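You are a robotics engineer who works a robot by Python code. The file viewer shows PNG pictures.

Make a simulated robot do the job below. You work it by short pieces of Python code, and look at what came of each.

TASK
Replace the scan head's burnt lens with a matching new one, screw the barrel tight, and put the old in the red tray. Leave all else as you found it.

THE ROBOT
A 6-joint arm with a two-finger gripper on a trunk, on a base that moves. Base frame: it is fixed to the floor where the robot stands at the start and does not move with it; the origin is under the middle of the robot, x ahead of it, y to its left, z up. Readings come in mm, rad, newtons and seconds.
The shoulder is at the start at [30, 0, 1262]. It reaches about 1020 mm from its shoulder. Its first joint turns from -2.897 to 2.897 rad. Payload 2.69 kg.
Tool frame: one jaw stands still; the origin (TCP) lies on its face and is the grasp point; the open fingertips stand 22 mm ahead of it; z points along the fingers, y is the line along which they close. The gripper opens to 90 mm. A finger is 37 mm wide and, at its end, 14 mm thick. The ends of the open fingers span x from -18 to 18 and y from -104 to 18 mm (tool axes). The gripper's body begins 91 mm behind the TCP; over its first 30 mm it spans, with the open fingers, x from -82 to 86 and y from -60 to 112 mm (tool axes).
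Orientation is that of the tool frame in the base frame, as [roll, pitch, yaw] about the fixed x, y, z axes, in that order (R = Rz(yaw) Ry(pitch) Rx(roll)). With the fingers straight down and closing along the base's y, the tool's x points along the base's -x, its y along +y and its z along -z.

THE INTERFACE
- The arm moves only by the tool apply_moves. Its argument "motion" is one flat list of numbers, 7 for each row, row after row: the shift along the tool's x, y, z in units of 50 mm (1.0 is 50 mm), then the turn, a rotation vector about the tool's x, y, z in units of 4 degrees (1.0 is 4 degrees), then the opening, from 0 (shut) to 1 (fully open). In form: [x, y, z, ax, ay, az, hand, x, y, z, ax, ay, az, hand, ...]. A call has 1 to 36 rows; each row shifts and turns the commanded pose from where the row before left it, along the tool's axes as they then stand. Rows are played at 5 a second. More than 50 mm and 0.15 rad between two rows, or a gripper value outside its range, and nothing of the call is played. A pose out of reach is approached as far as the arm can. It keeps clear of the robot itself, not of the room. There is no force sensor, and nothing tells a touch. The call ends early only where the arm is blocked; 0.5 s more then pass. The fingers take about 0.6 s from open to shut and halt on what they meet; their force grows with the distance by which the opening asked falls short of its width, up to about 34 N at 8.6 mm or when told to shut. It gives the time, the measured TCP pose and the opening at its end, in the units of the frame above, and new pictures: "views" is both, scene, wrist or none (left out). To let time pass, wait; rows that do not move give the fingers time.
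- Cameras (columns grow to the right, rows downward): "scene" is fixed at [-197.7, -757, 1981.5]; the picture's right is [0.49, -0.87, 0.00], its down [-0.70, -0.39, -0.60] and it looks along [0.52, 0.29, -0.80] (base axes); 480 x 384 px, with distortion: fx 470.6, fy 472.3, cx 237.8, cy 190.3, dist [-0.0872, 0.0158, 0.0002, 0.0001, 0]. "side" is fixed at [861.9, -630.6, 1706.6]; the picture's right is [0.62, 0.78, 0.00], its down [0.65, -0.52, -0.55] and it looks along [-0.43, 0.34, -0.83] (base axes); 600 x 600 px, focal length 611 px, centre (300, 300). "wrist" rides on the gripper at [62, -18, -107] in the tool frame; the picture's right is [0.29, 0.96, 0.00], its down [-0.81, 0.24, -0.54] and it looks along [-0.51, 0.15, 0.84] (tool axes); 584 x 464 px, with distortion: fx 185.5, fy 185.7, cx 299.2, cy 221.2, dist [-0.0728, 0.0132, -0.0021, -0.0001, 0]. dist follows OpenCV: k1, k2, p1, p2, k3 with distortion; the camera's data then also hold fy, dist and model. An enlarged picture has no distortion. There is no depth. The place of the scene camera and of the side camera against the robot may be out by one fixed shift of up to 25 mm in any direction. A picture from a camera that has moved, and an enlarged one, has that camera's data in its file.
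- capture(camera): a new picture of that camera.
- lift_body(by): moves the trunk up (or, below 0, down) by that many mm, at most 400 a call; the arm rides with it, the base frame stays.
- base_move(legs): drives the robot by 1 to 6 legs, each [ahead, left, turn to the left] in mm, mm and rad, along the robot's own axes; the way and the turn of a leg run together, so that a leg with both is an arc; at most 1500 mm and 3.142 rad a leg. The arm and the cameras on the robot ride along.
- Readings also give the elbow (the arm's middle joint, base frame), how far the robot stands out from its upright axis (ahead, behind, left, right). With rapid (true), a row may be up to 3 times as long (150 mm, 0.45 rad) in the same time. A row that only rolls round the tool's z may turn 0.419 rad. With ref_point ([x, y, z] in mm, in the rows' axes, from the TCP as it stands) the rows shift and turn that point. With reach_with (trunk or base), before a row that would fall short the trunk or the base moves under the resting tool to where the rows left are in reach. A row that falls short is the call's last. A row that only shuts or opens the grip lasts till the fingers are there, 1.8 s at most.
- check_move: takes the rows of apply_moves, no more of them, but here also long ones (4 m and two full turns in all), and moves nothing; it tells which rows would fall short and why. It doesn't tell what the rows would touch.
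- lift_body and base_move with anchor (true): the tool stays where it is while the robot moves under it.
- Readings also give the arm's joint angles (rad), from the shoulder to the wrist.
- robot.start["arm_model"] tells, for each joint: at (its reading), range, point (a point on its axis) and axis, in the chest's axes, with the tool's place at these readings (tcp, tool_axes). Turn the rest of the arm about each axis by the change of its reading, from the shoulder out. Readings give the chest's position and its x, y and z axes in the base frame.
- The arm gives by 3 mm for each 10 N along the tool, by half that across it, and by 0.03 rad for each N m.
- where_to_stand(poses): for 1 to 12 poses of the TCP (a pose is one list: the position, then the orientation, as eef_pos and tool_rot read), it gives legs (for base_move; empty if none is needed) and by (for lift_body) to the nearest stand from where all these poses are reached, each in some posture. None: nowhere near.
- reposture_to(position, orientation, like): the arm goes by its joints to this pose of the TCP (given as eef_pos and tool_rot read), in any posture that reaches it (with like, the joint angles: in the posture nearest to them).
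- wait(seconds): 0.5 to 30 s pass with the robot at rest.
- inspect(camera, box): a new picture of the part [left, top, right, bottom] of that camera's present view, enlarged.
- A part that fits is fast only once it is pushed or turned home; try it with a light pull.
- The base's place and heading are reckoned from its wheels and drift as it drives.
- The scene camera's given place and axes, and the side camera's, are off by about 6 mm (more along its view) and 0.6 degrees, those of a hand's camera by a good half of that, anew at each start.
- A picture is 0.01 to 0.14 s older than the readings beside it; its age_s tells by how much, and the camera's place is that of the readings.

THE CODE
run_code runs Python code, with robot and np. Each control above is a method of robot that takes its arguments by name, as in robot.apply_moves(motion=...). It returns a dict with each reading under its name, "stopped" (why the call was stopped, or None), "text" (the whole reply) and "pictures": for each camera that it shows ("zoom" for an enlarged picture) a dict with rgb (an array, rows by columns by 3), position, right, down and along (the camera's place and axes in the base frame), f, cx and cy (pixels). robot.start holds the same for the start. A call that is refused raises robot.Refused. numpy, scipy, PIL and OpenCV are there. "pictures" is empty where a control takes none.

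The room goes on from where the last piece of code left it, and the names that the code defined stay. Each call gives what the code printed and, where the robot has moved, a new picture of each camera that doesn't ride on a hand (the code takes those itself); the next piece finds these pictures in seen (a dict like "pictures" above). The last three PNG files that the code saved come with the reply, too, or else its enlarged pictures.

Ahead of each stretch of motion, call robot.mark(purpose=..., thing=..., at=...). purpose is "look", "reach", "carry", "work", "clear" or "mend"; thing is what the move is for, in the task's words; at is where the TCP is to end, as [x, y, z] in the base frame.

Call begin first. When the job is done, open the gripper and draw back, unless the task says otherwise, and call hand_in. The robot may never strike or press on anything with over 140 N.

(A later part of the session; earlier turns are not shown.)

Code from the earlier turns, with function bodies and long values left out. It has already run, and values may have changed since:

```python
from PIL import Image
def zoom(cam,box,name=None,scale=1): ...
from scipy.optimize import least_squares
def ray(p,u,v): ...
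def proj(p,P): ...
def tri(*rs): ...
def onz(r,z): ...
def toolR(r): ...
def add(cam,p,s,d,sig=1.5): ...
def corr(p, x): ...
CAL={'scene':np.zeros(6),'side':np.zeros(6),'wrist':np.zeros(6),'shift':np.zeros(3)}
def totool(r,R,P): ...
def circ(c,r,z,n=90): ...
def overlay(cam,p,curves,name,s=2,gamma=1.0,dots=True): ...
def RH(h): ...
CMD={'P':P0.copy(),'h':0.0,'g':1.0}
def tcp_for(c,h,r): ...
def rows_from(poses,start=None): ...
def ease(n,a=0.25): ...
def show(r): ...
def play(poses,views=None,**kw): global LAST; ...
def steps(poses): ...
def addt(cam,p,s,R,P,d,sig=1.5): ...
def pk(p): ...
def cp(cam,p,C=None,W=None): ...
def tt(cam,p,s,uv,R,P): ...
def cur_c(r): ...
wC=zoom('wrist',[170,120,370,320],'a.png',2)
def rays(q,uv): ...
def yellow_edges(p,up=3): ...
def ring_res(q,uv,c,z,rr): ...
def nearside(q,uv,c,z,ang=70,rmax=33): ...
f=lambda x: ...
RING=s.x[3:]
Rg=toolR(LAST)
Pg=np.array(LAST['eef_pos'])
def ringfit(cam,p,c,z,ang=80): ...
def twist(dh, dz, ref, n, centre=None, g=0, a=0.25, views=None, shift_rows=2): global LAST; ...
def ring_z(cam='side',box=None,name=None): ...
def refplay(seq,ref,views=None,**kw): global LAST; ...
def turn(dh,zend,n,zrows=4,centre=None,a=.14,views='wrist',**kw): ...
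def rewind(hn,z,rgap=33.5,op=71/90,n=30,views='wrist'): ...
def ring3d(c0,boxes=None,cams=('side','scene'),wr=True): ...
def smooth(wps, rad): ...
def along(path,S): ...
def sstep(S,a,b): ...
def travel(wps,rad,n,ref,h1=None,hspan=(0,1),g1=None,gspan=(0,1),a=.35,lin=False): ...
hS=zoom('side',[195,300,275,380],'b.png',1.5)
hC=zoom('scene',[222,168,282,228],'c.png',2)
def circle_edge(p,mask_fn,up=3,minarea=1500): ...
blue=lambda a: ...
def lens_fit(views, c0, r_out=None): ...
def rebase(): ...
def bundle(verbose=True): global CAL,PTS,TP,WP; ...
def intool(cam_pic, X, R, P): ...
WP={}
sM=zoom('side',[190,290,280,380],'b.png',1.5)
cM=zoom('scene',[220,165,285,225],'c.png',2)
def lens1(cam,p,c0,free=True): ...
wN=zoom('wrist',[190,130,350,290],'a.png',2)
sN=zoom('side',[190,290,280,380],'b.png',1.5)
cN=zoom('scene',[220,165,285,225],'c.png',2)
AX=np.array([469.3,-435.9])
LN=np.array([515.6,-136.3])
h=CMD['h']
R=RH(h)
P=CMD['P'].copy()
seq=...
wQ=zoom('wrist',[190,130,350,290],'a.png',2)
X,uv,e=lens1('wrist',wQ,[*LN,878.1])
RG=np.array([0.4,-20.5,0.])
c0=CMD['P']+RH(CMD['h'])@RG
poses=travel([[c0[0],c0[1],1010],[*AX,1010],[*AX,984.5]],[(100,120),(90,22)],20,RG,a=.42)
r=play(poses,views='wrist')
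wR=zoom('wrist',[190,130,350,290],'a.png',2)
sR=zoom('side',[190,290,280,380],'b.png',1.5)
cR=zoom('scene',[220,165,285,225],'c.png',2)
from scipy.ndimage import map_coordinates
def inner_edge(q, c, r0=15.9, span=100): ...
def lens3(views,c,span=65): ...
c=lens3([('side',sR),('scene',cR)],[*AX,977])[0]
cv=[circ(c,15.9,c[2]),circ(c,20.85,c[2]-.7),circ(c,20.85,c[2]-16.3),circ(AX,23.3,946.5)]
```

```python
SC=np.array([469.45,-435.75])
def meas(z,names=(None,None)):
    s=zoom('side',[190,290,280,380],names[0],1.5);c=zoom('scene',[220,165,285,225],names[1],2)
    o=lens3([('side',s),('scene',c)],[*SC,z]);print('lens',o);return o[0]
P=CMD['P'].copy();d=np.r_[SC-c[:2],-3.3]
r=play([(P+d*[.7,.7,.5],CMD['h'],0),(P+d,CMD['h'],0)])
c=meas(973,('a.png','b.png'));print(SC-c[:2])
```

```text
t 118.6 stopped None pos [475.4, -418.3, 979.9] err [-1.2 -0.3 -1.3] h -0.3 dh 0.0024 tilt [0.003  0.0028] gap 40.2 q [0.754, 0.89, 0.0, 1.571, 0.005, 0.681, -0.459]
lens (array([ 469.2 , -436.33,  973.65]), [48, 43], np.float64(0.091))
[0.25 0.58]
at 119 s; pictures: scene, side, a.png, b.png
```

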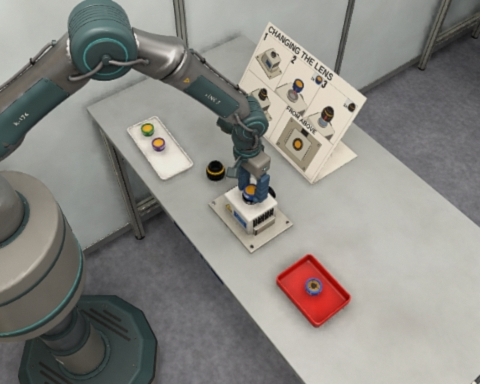

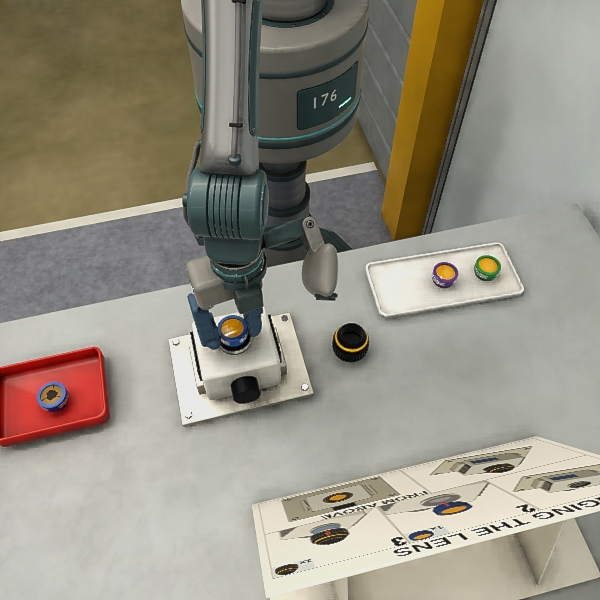

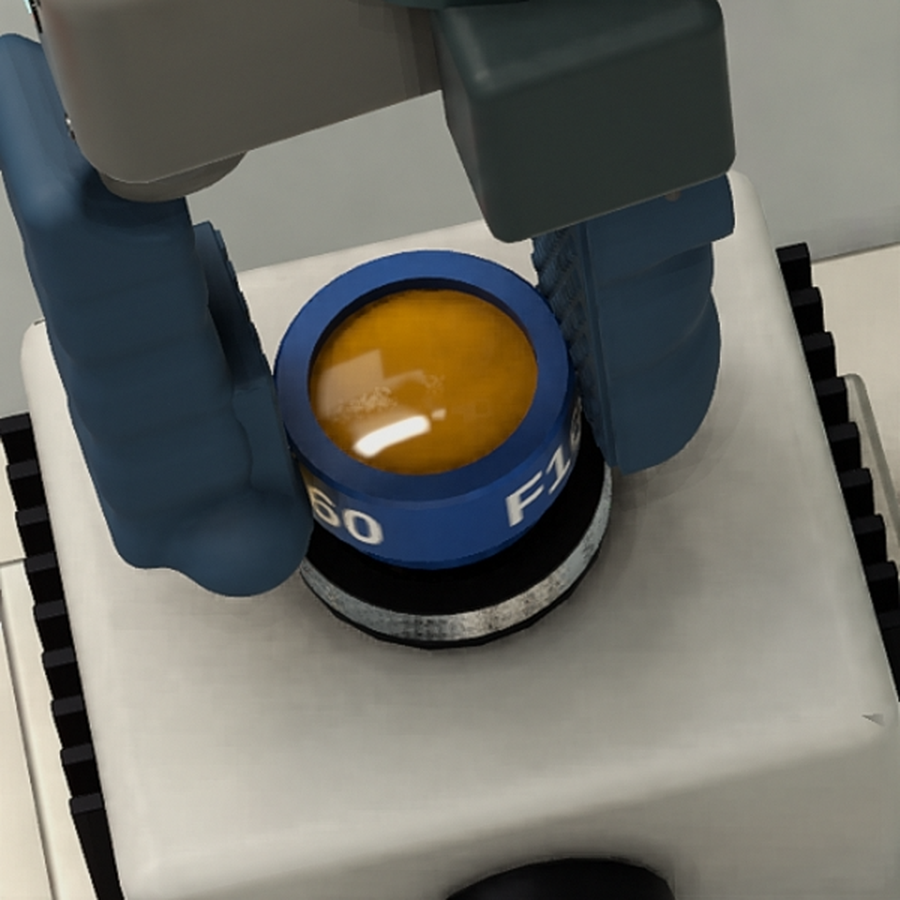

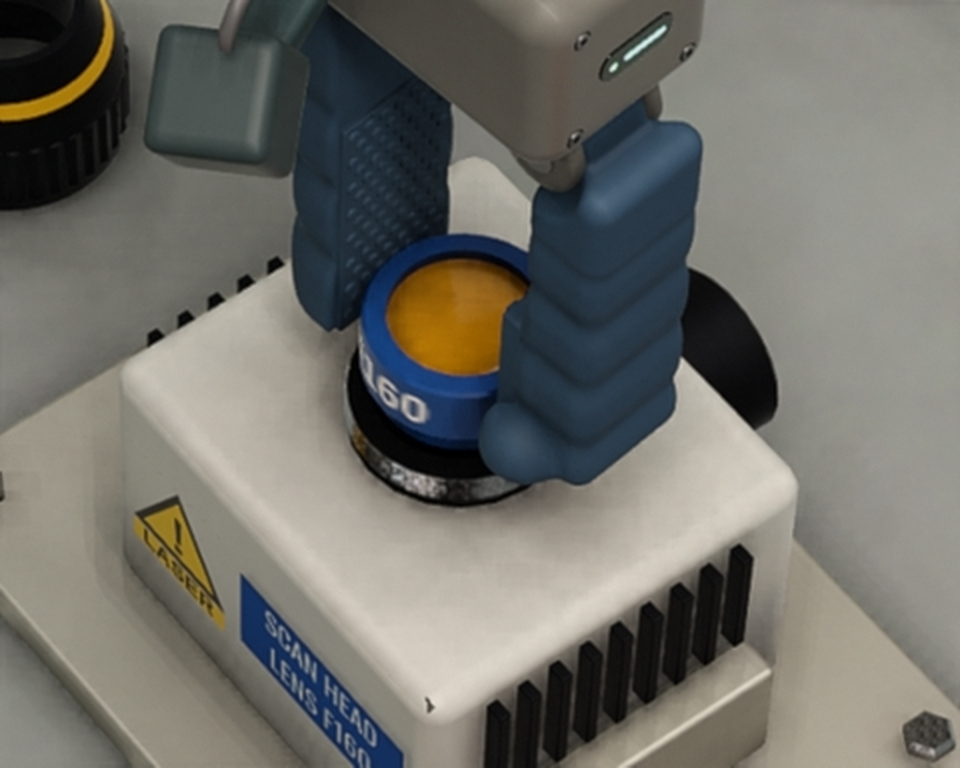

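```python
P=CMD['P'].copy()
r=play([(P+[.15,.4,-.8],CMD['h'],0),(P+[.15,.4,-3],CMD['h'],0),(P+[.15,.4,-5.5],CMD['h'],0)])
c=meas(969,('a.png','b.png'))
if c[2]<969.6:
    P=CMD['P'].copy();dz=c[2]-963.5+1.8
    robot.mark(purpose='work',thing='new lens',at=[float(x) for x in P-[0,0,dz]])
    r=play([(P-[0,0,dz*s],CMD['h'],0) for s in (.4,.8,1)],views='wrist')
    c=meas(963.5,('a.png','b.png'));zoom('wrist',[190,130,350,290],'c.png',2)
```

```text
t 119.5 stopped None pos [476.9, -416.8, 974.5] err [ 0.2  0.8 -1.2] h -0.3 dh 0.0024 tilt [0.003  0.0028] gap 40.2 q [0.752, 0.899, 0.0, 1.569, 0.003, 0.67, -0.457]
lens (array([ 469.79, -436.1 ,  968.31]), [48, 42], np.float64(0.042))
t 120.4 stopped None pos [477.7, -416.3, 970.7] err [1.  1.3 1.6] h -0.3 dh 0.0024 tilt [0.0043 0.0003] gap 40.2 q [0.752, 0.908, 0.0, 1.566, 0.003, 0.663, -0.457]
lens (array([ 469.91, -435.93,  963.59]), [51, 43], np.float64(0.048))
at 120 s; pictures: scene, side, a.png, b.png, c.png
```

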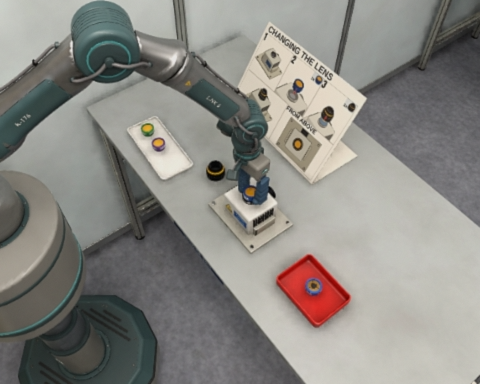

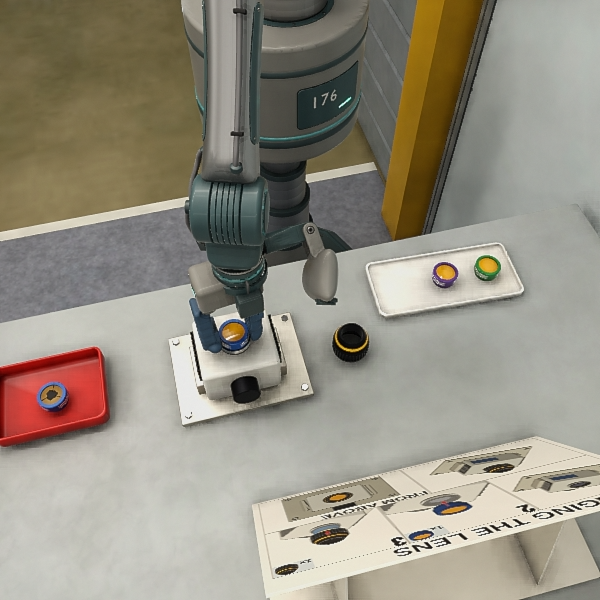

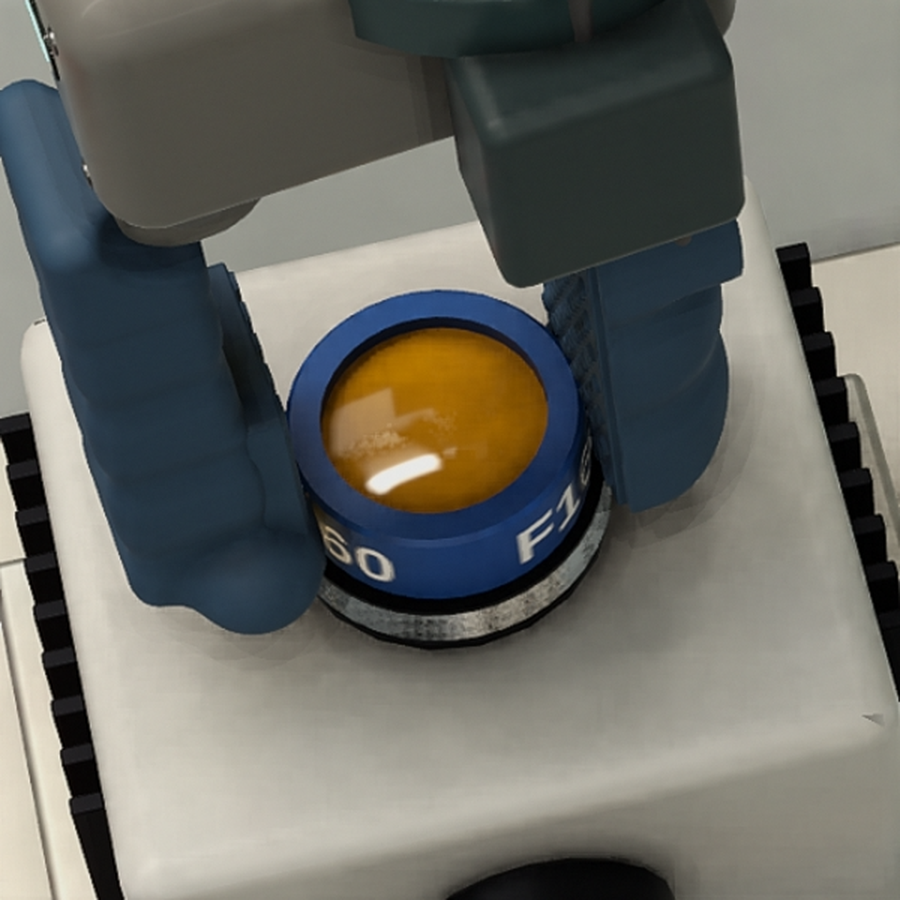

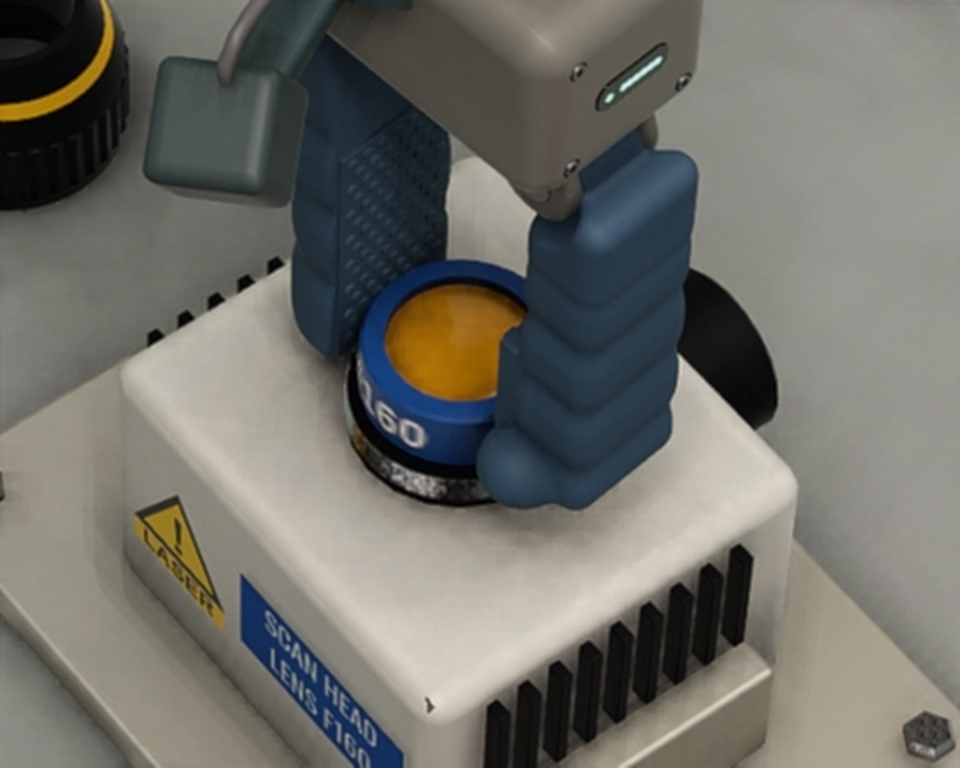

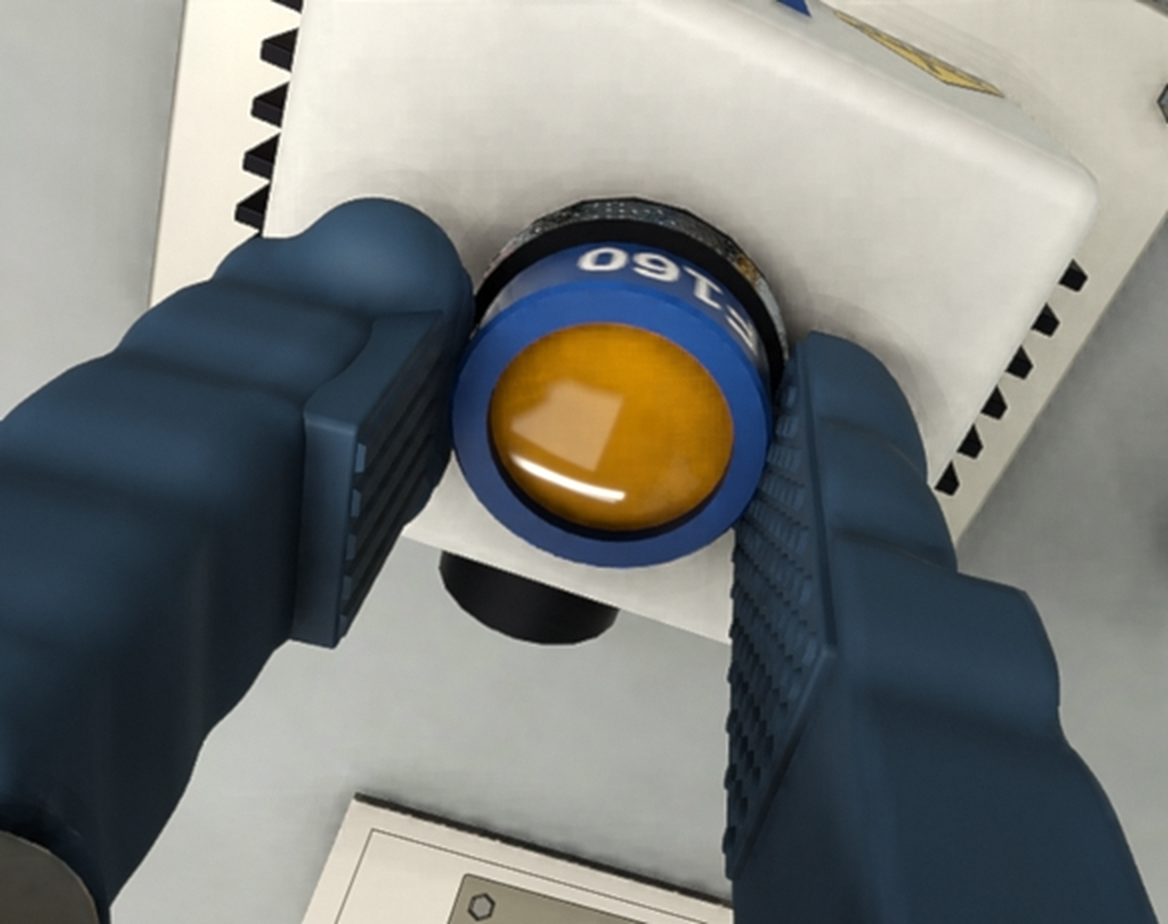

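```python
CMD['P']=CMD['P']+[-.5,1.1,-1.4]
h=CMD['h'];ty=RH(h)[:,1];P=CMD['P'].copy()
pre=[(P+[0,0,1],h,54/90),(P+[0,0,2]+ty*1,h,54/90),(P+ty*3.5+[0,0,4],h,54/90)]
robot.mark(purpose='clear',thing='new lens',at=[float(x) for x in pre[-1][0]])
r=play(pre)
print('released',meas(963.5))
BP=np.array([548.05,-277.0]);RW=np.array([0,-33.3,0.]);c0=CMD['P']+RH(h)@RW;hb=1.16
poses=travel([[c0[0],c0[1],1020],[*BP,1020],[*BP,878]],[(24,45),(70,70)],22,RW,h1=hb,hspan=(.18,.88),g1=72/90,gspan=(.2,.55),a=.36,lin=True)
print(steps(poses));print([(np.r_[p[0]+RH(p[1])@RW].round(0).tolist(),round(p[1],2)) for p in poses])
```

```text
t 121.8 stopped None pos [477.7, -413.1, 970.9] err [ 0.5  0.1 -0.8] h -0.3 dh 0.0024 tilt [0.0043 0.0003] gap 54.0 q [0.747, 0.899, 0.0, 1.578, 0.003, 0.661, -0.452]
lens (array([ 469.59, -436.67,  963.54]), [58, 51], np.float64(0.057))
released [ 469.59 -436.67  963.54]
(22, np.float64(22.8), np.float64(0.118))
[([467.0, -445.0, 973.0], np.float64(-0.3)), ([467.0, -445.0, 978.0], np.float64(-0.3)), ([467.0, -445.0, 985.0], np.float64(-0.3)), ([467.0, -445.0, 996.0], np.float64(-0.3)), ([469.0, -441.0, 1009.0], np.float64(-0.24)), ([475.0, -428.0, 1017.0], np.float64(-0.17)), ([484.0, -411.0, 1020.0], np.float64(-0.08)), ([494.0, -390.0, 1020.0], np.float64(0.02)), ([504.0, -369.0, 1020.0], np.float64(0.12)), ([514.0, -347.0, 1020.0], np.float64(0.24)), ([525.0, -325.0, 1019.0], np.float64(0.35)), ([535.0, -305.0, 1012.0], np.float64(0.47)), ([543.0, -288.0, 997.0], np.float64(0.59)), ([547.0, -279.0, 975.0], np.float64(0.7)), ([548.0, -277.0, 952.0], np.float64(0.81)), ([548.0, -277.0, 933.0], np.float64(0.91)), ([548.0, -277.0, 916.0], np.float64(1.0)), ([548.0, -277.0, 902.0], np.float64(1.08)), ([548.0, -277.0, 892.0], np.float64(1.14)), ([548.0, -277.0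, 884.0], np.float64(1.16)), ([548.0, -277.0, 880.0], np.float64(1.16)), ([548.0, -277.0, 878.0], np.float64(1.16))]
at 122 s; pictures: scene, side, 208_zoom.png, 209_zoom.png
```

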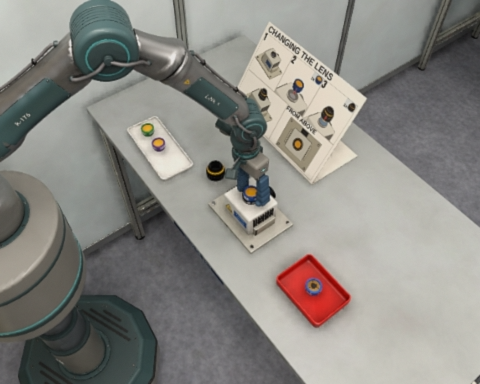

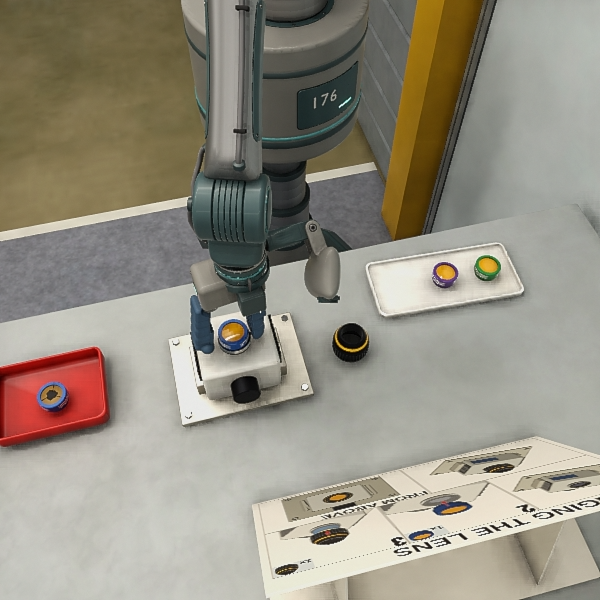

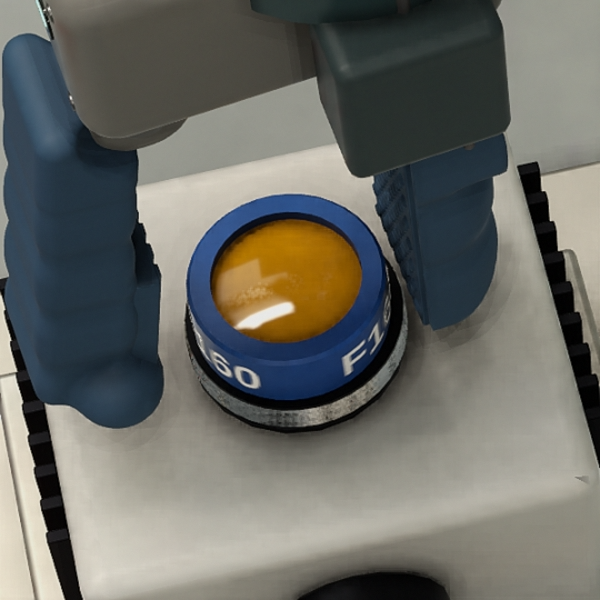

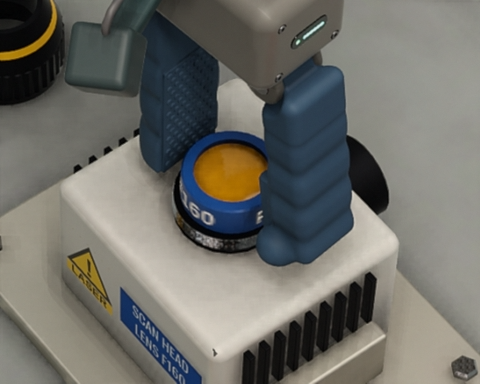

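```python
robot.mark(purpose='reach',thing='barrel',at=[float(x) for x in tcp_for([*BP,873.5],hb,28)])
r=play(poses,views='wrist')
wS=zoom('wrist',[170,120,370,320],'a.png',2);zoom('side',[300,290,400,390],'b.png',1.5);zoom('scene',[185,135,255,200],'c.png',2)
X,uv,e=ringfit('wrist',wS,BP,885.3,75);bt=toolR(r).T@(X-r['eef_pos']);print(X,e,bt)
for nm,p in (('wC',wC),):
    X0,uv,e=ringfit('wrist',p,AX,975.7,75);print(nm,intool(p,X0,Rg,Pg))
print(meas(963.5))
```

```text
t 126.6 stopped None pos [518.2, -263.0, 878.1] err [0.7 0.7 0.1] h 1.16 dh -0.0024 tilt [0.0023 0.0012] gap 71.2 q [0.496, 1.005, 0.0, 1.724, 0.007, 0.407, -1.66]
[ 547.53650931 -276.48718926  884.42697414] 0.07030566846960579 [  0.55949893 -32.2932792   -6.27668176]
wC [  2.62857617 -27.23962831 -11.72873387]
lens (array([ 469.61, -436.68,  963.51]), [55, 61], np.float64(0.037))
[ 469.61 -436.68  963.51]
at 127 s; pictures: scene, side, a.png, b.png, c.png
```

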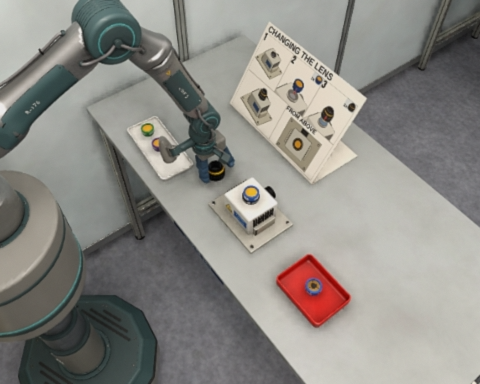

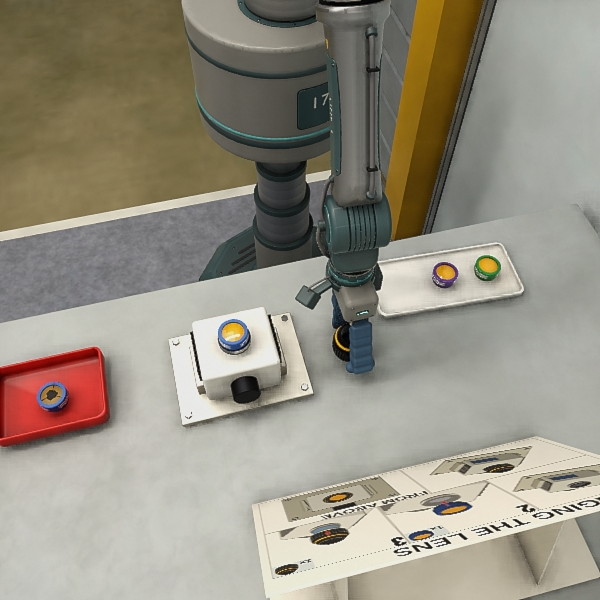

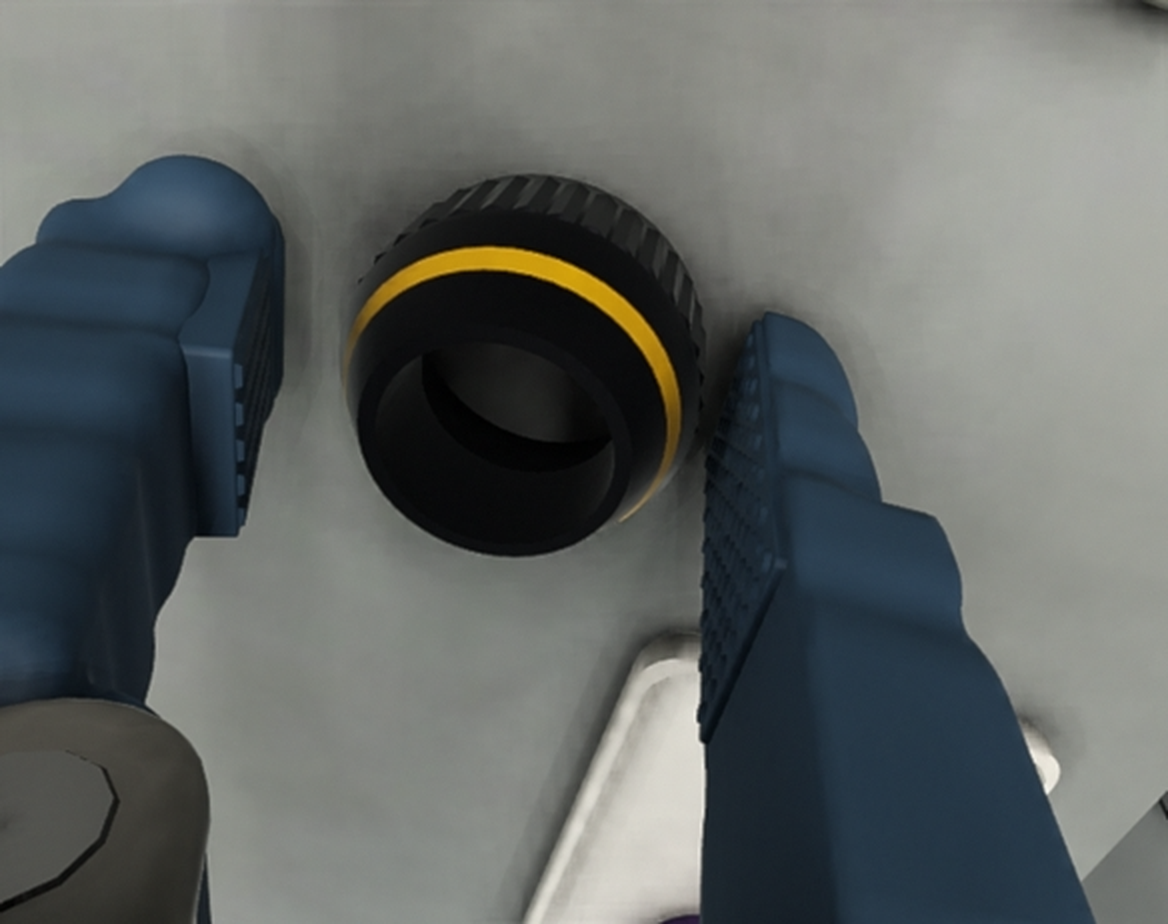

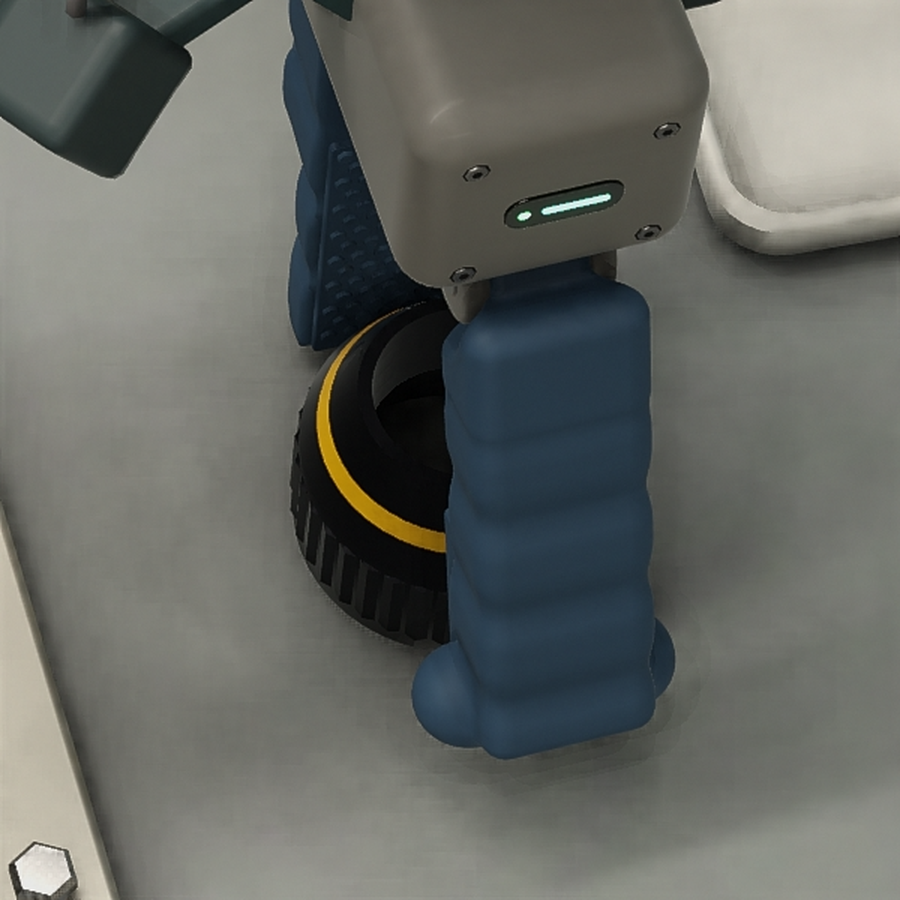

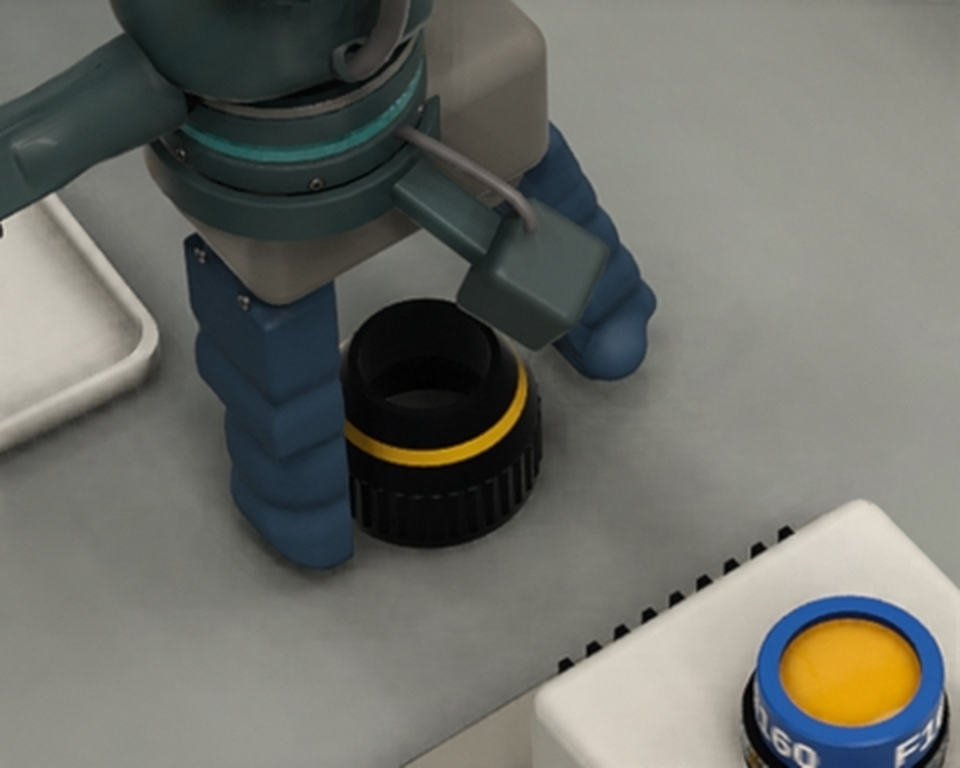

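```python
h=CMD['h'];R=RH(h);P=CMD['P'].copy()
seq=[((0,-2,2.4),68),((0,-4.1,4.3),63),((0,-4.7,4.5),60),((0,-4.7,4.5),0)]
r=play([(P+R@np.array(d),h,g/90) for d,g in seq],views='wrist')
wT=zoom('wrist',[170,120,370,320],'a.png',2)
X,uv,e=ringfit('wrist',wT,BP,885.3,75);print(X,e,toolR(r).T@(X-r['eef_pos']))
REF=np.array([0.,-28,0]);c0=CMD['P']+RH(h)@REF;AX=np.array([469.35,-435.95]);hs=2.1
poses=travel([[c0[0],c0[1],1018],[*AX,1018],[*AX,994]],[(75,80),(60,22)],19,REF,h1=hs,hspan=(.15,.9),a=.4,lin=True)
print(steps(poses));print([(np.r_[p[0]+RH(p[1])@REF].round(0).tolist(),round(float(p[1]),2)) for p in poses])
if 54<r['finger_gap']<57:
    robot.mark(purpose='carry',thing='barrel',at=[float(x) for x in poses[-1][0]-[0,0,26]])
    r=play(poses,views='wrist')
    wU=zoom('wrist',[170,120,370,320],'a.png',2);sU=zoom('side',[180,270,290,380],'b.png',1.5);cU=zoom('scene',[215,155,290,225],'c.png',2)
    X,uv,e=ringfit('wrist',wU,AX,1006,75);print(X,e,toolR(r).T@(X-r['eef_pos']))
```

```text
t 128.4 stopped None pos [522.8, -265.7, 874.3] err [ 1.  -0.1  0.8] h 1.16 dh -0.0024 tilt [ 0.0015 -0.0006] gap 54.9 q [0.494, 1.021, 0.0, 1.7, 0.0, 0.415, -1.653]
[ 548.07371535 -277.67637655  885.34286215] 0.07057066752205628 [  0.819889   -27.97326813 -10.99832439]
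(19, np.float64(28.5), np.float64(0.082))
[([547.0, -277.0, 875.0], 1.16), ([547.0, -277.0, 881.0], 1.16), ([547.0, -277.0, 889.0], 1.17), ([547.0, -277.0, 902.0], 1.21), ([547.0, -277.0, 917.0], 1.26), ([547.0, -277.0, 937.0], 1.32), ([547.0, -278.0, 959.0], 1.39), ([544.0, -285.0, 984.0], 1.47), ([536.0, -300.0, 1004.0], 1.55), ([525.0, -322.0, 1015.0], 1.63), ([514.0, -346.0, 1018.0], 1.71), ([502.0, -369.0, 1018.0], 1.79), ([492.0, -390.0, 1018.0], 1.87), ([484.0, -407.0, 1016.0], 1.94), ([477.0, -421.0, 1013.0], 2.0), ([472.0, -430.0, 1008.0], 2.06), ([470.0, -435.0, 1001.0], 2.1), ([469.0, -436.0, 996.0], 2.1), ([469.0, -436.0, 994.0], 2.1)]
t 132.5 stopped None pos [444.8, -448.7, 994.5] err [-0.4  1.4  0.5] h 2.1 dh -0.0004 tilt [0.0017 0.0022] gap 54.9 q [0.826, 0.866, 0.0, 1.571, 0.003, 0.702, -2.927]
[ 469.9372403  -436.48519111 1006.49290049] 0.13886237085443226 [  2.12315543 -27.89717729 -11.92274208]
at 133 s; pictures: scene, side, a.png, b.png, c.png
```

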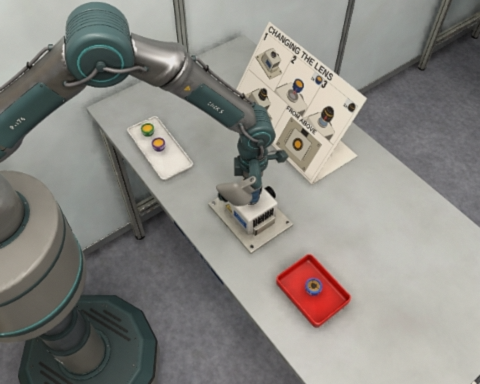

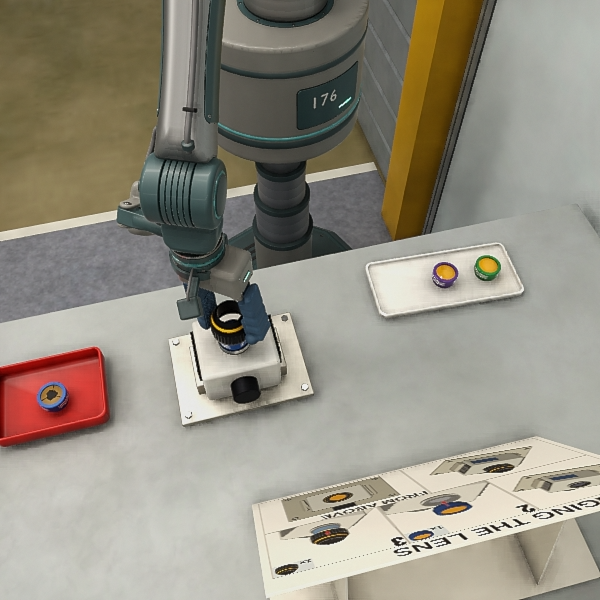

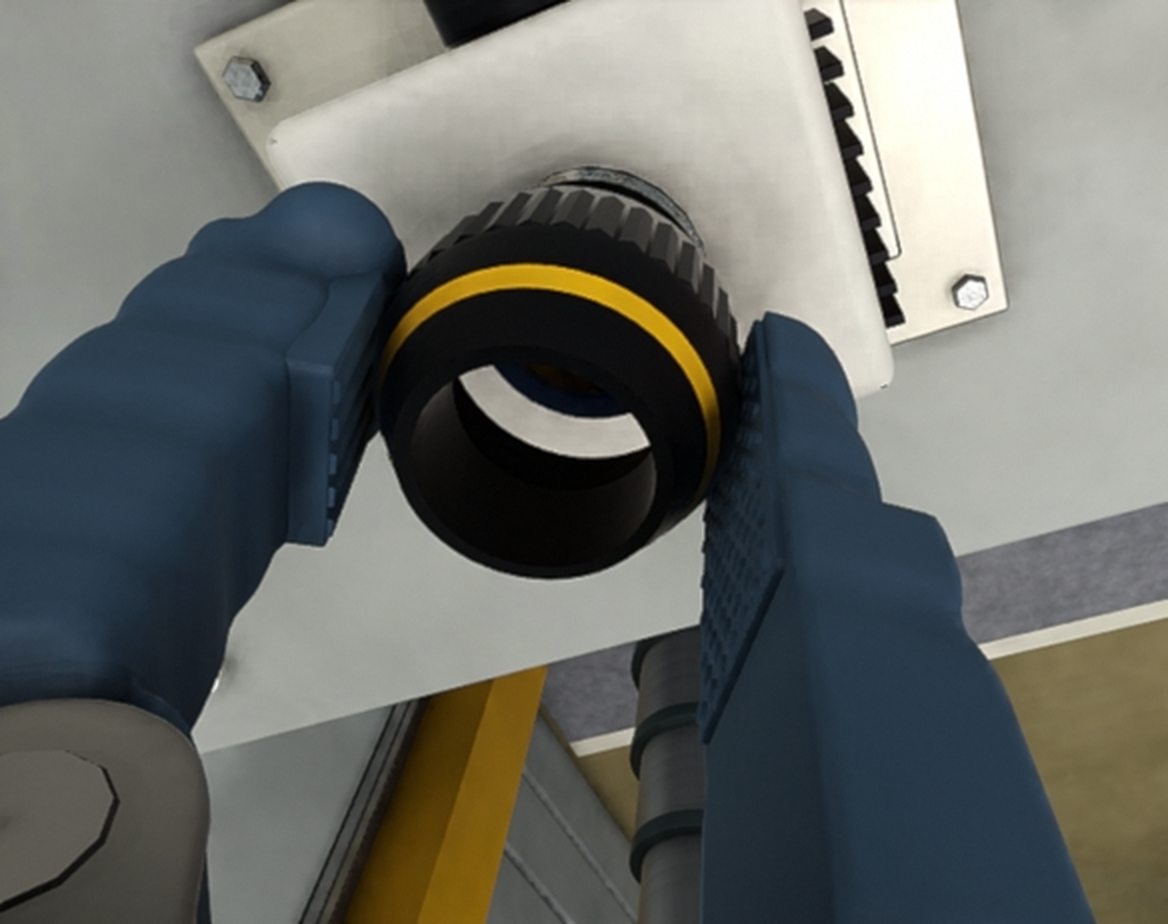

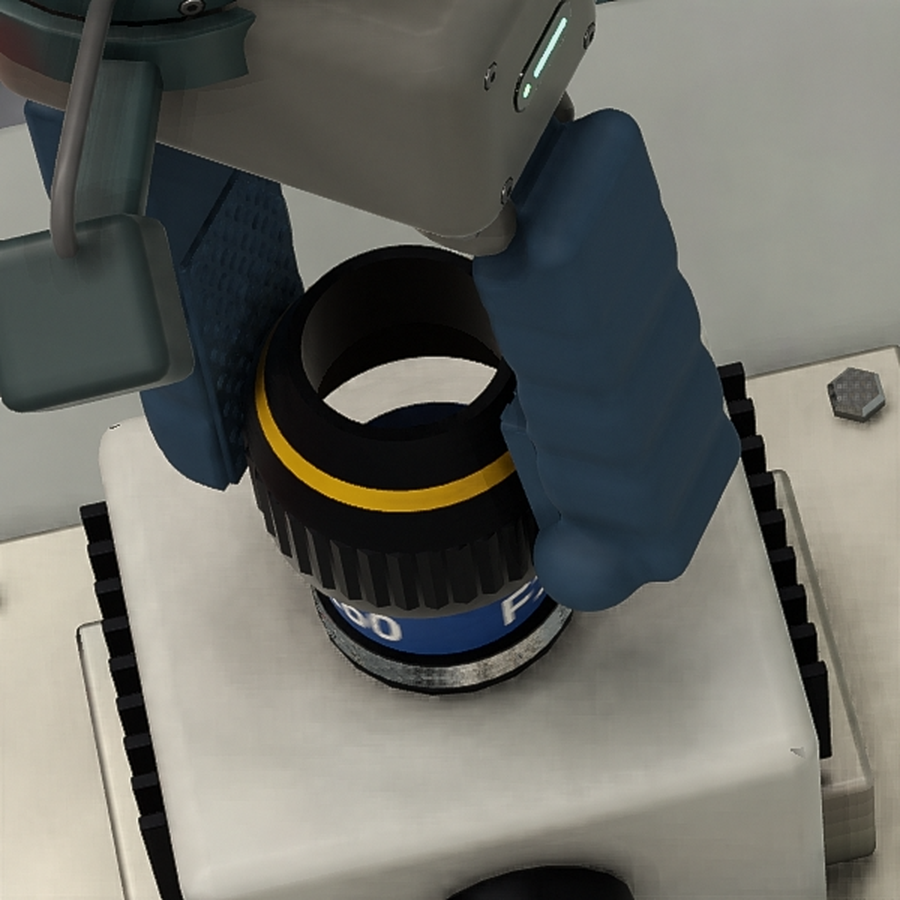

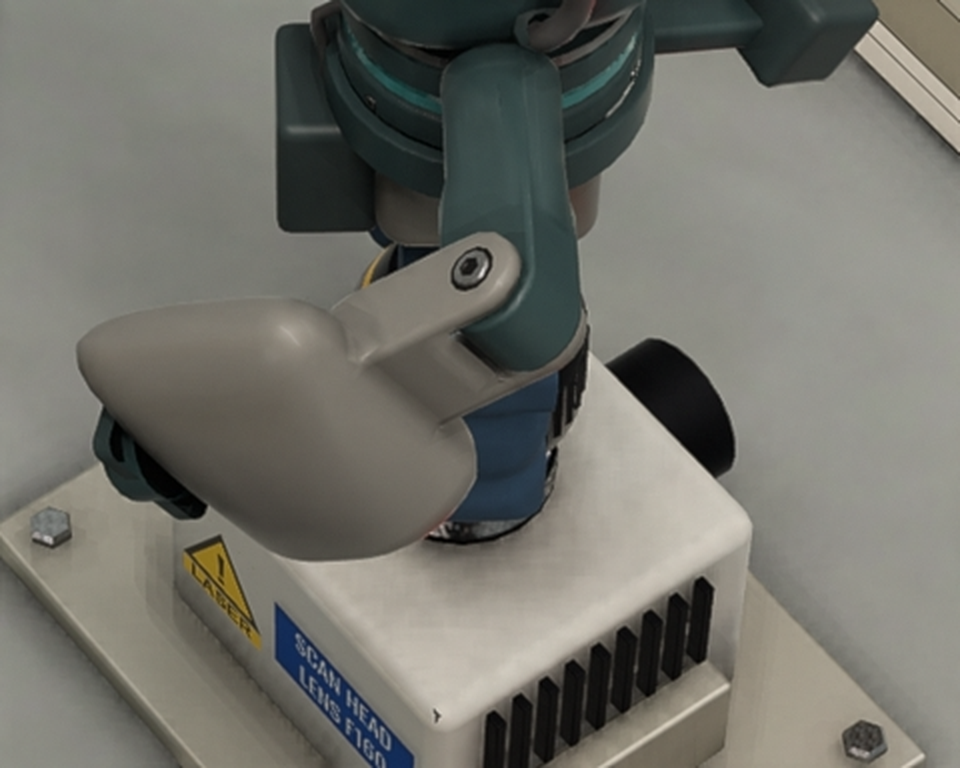

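```python
def pnp(p,s,d):
    def f(x):
        q=corr(p,CAL['wrist']+x)
        return np.r_[np.concatenate([(proj(q,PTS[n])[0]-((np.array(uv)+.5)/s-.5))/.8 for n,uv in d.items()]),x[:3]/.8,x[3:]/.003]
    o=least_squares(f,np.zeros(6),x_scale=[1,1,1,.003,.003,.003]);WP[pk(p)]=o.x;print('pnp',o.x.round(3),o.fun.round(1))
pnp(wU,2,{'B4':(242,79),'B2':(971,294),'pN':(1007,308),'mk2':(273,141),'mk':(884,385)})
E=[(cp(c_,p),nearside(cp(c_,p),yellow_edges(p),AX,1004,a)) for c_,p,a in (('side',sU,90),('wrist',wU,75))]
s=least_squares(lambda x:np.concatenate([ring_res(q,uv,x[:2],x[2],RING) for q,uv in E]),[*AX,1006],loss='soft_l1',f_scale=.2);print(s.x.round(2),np.abs(s.fun).mean());c=s.x
for q,uv in E:
    print(least_squares(lambda x:ring_res(q,uv,x[:2],1006,RING),[*AX],loss='soft_l1',f_scale=.2).x.round(2))
def barrel_cv(c): return [circ(c,18.6,c[2]+7.2),circ(c,RING[0],c[2]),circ(c,28.3,c[2]-13),circ(c,28.3,c[2]-31.5),circ(c,26.8,c[2]-34.8),circ(AX,23.3,946.5)]
overlay('side',sU,barrel_cv(c),'a.png',1.5,.6);overlay('wrist',wU,barrel_cv(c),'b.png',2,.6)
overlay('wrist',wT,barrel_cv(ringfit('wrist',wT,BP,885.3,75)[0]),'c.png',2,.6)
```

```text
pnp [ 0.432  0.704  0.076 -0.002  0.001  0.001] [-0.2  0.2  0.2 -0.3  0.1 -0.2  0.3 -0.2 -0.2  0.9  0.5  0.9  0.1 -0.5
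  0.5  0.2]
[ 468.88 -436.36 1006.5 ] 0.1557509550962984
[ 468.59 -436.32]
[ 468.84 -436.09]
at 133 s; pictures: a.png, b.png, c.png
```

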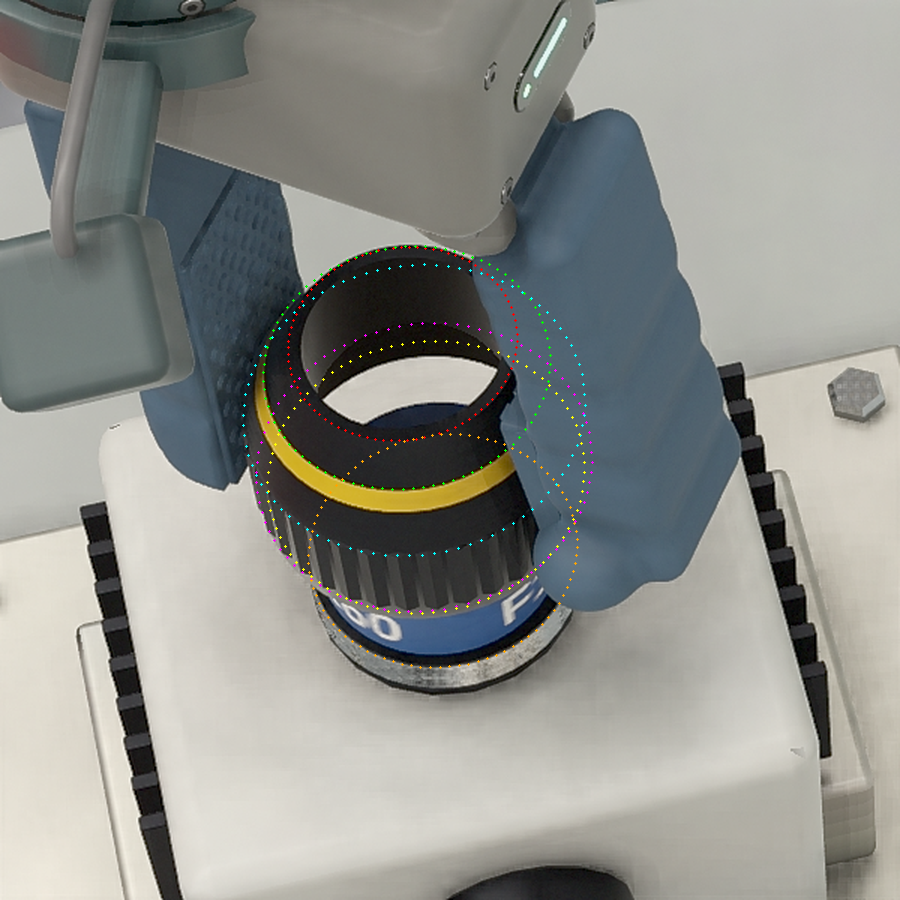

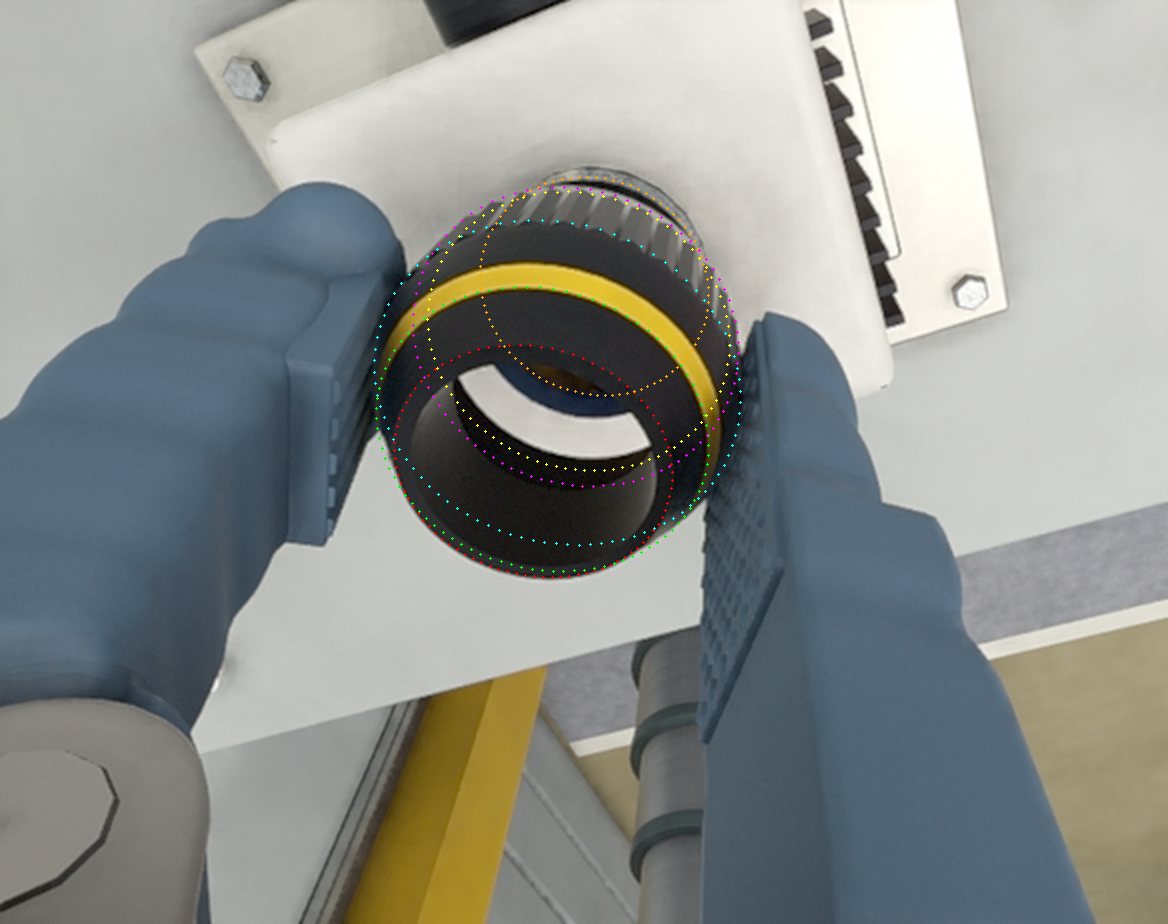

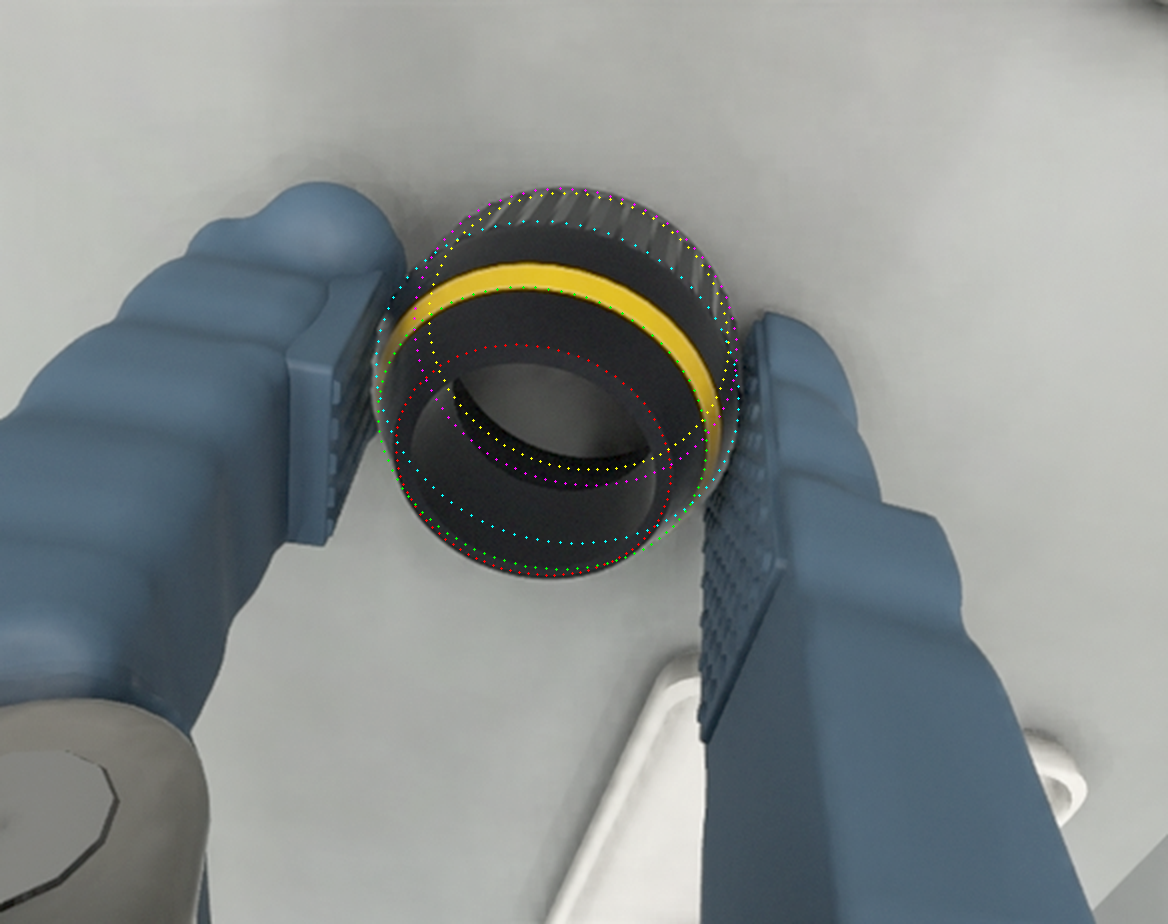

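```python
P=CMD['P'].copy();d=np.r_[AX-c[:2],0]
r=play([(P+d*min(1,k)-[0,0,z],CMD['h'],0) for k,z in ((.6,3),(1,8.5),(1,14),(1,19),(1,22.5))],views='wrist')
wU=zoom('wrist',[170,120,370,320],'a.png',2);sU=zoom('side',[180,280,290,390],'b.png',1.5)
q=cp('side',sU);uv=nearside(q,yellow_edges(sU),AX,982,90)
print(least_squares(lambda x:ring_res(q,uv,x[:2],983.9,RING),[*AX],loss='soft_l1',f_scale=.2).x.round(2))
```

```text
t 133.8 stopped None pos [446.3, -449.1, 972.4] err [0.6 0.6 0.9] h 2.1 dh -0.0004 tilt [0.0007 0.0039] gap 54.9 q [0.826, 0.906, 0.0, 1.562, 0.003, 0.67, -2.927]
[ 469.69 -436.58]
at 134 s; pictures: scene, side, a.png, b.png
```

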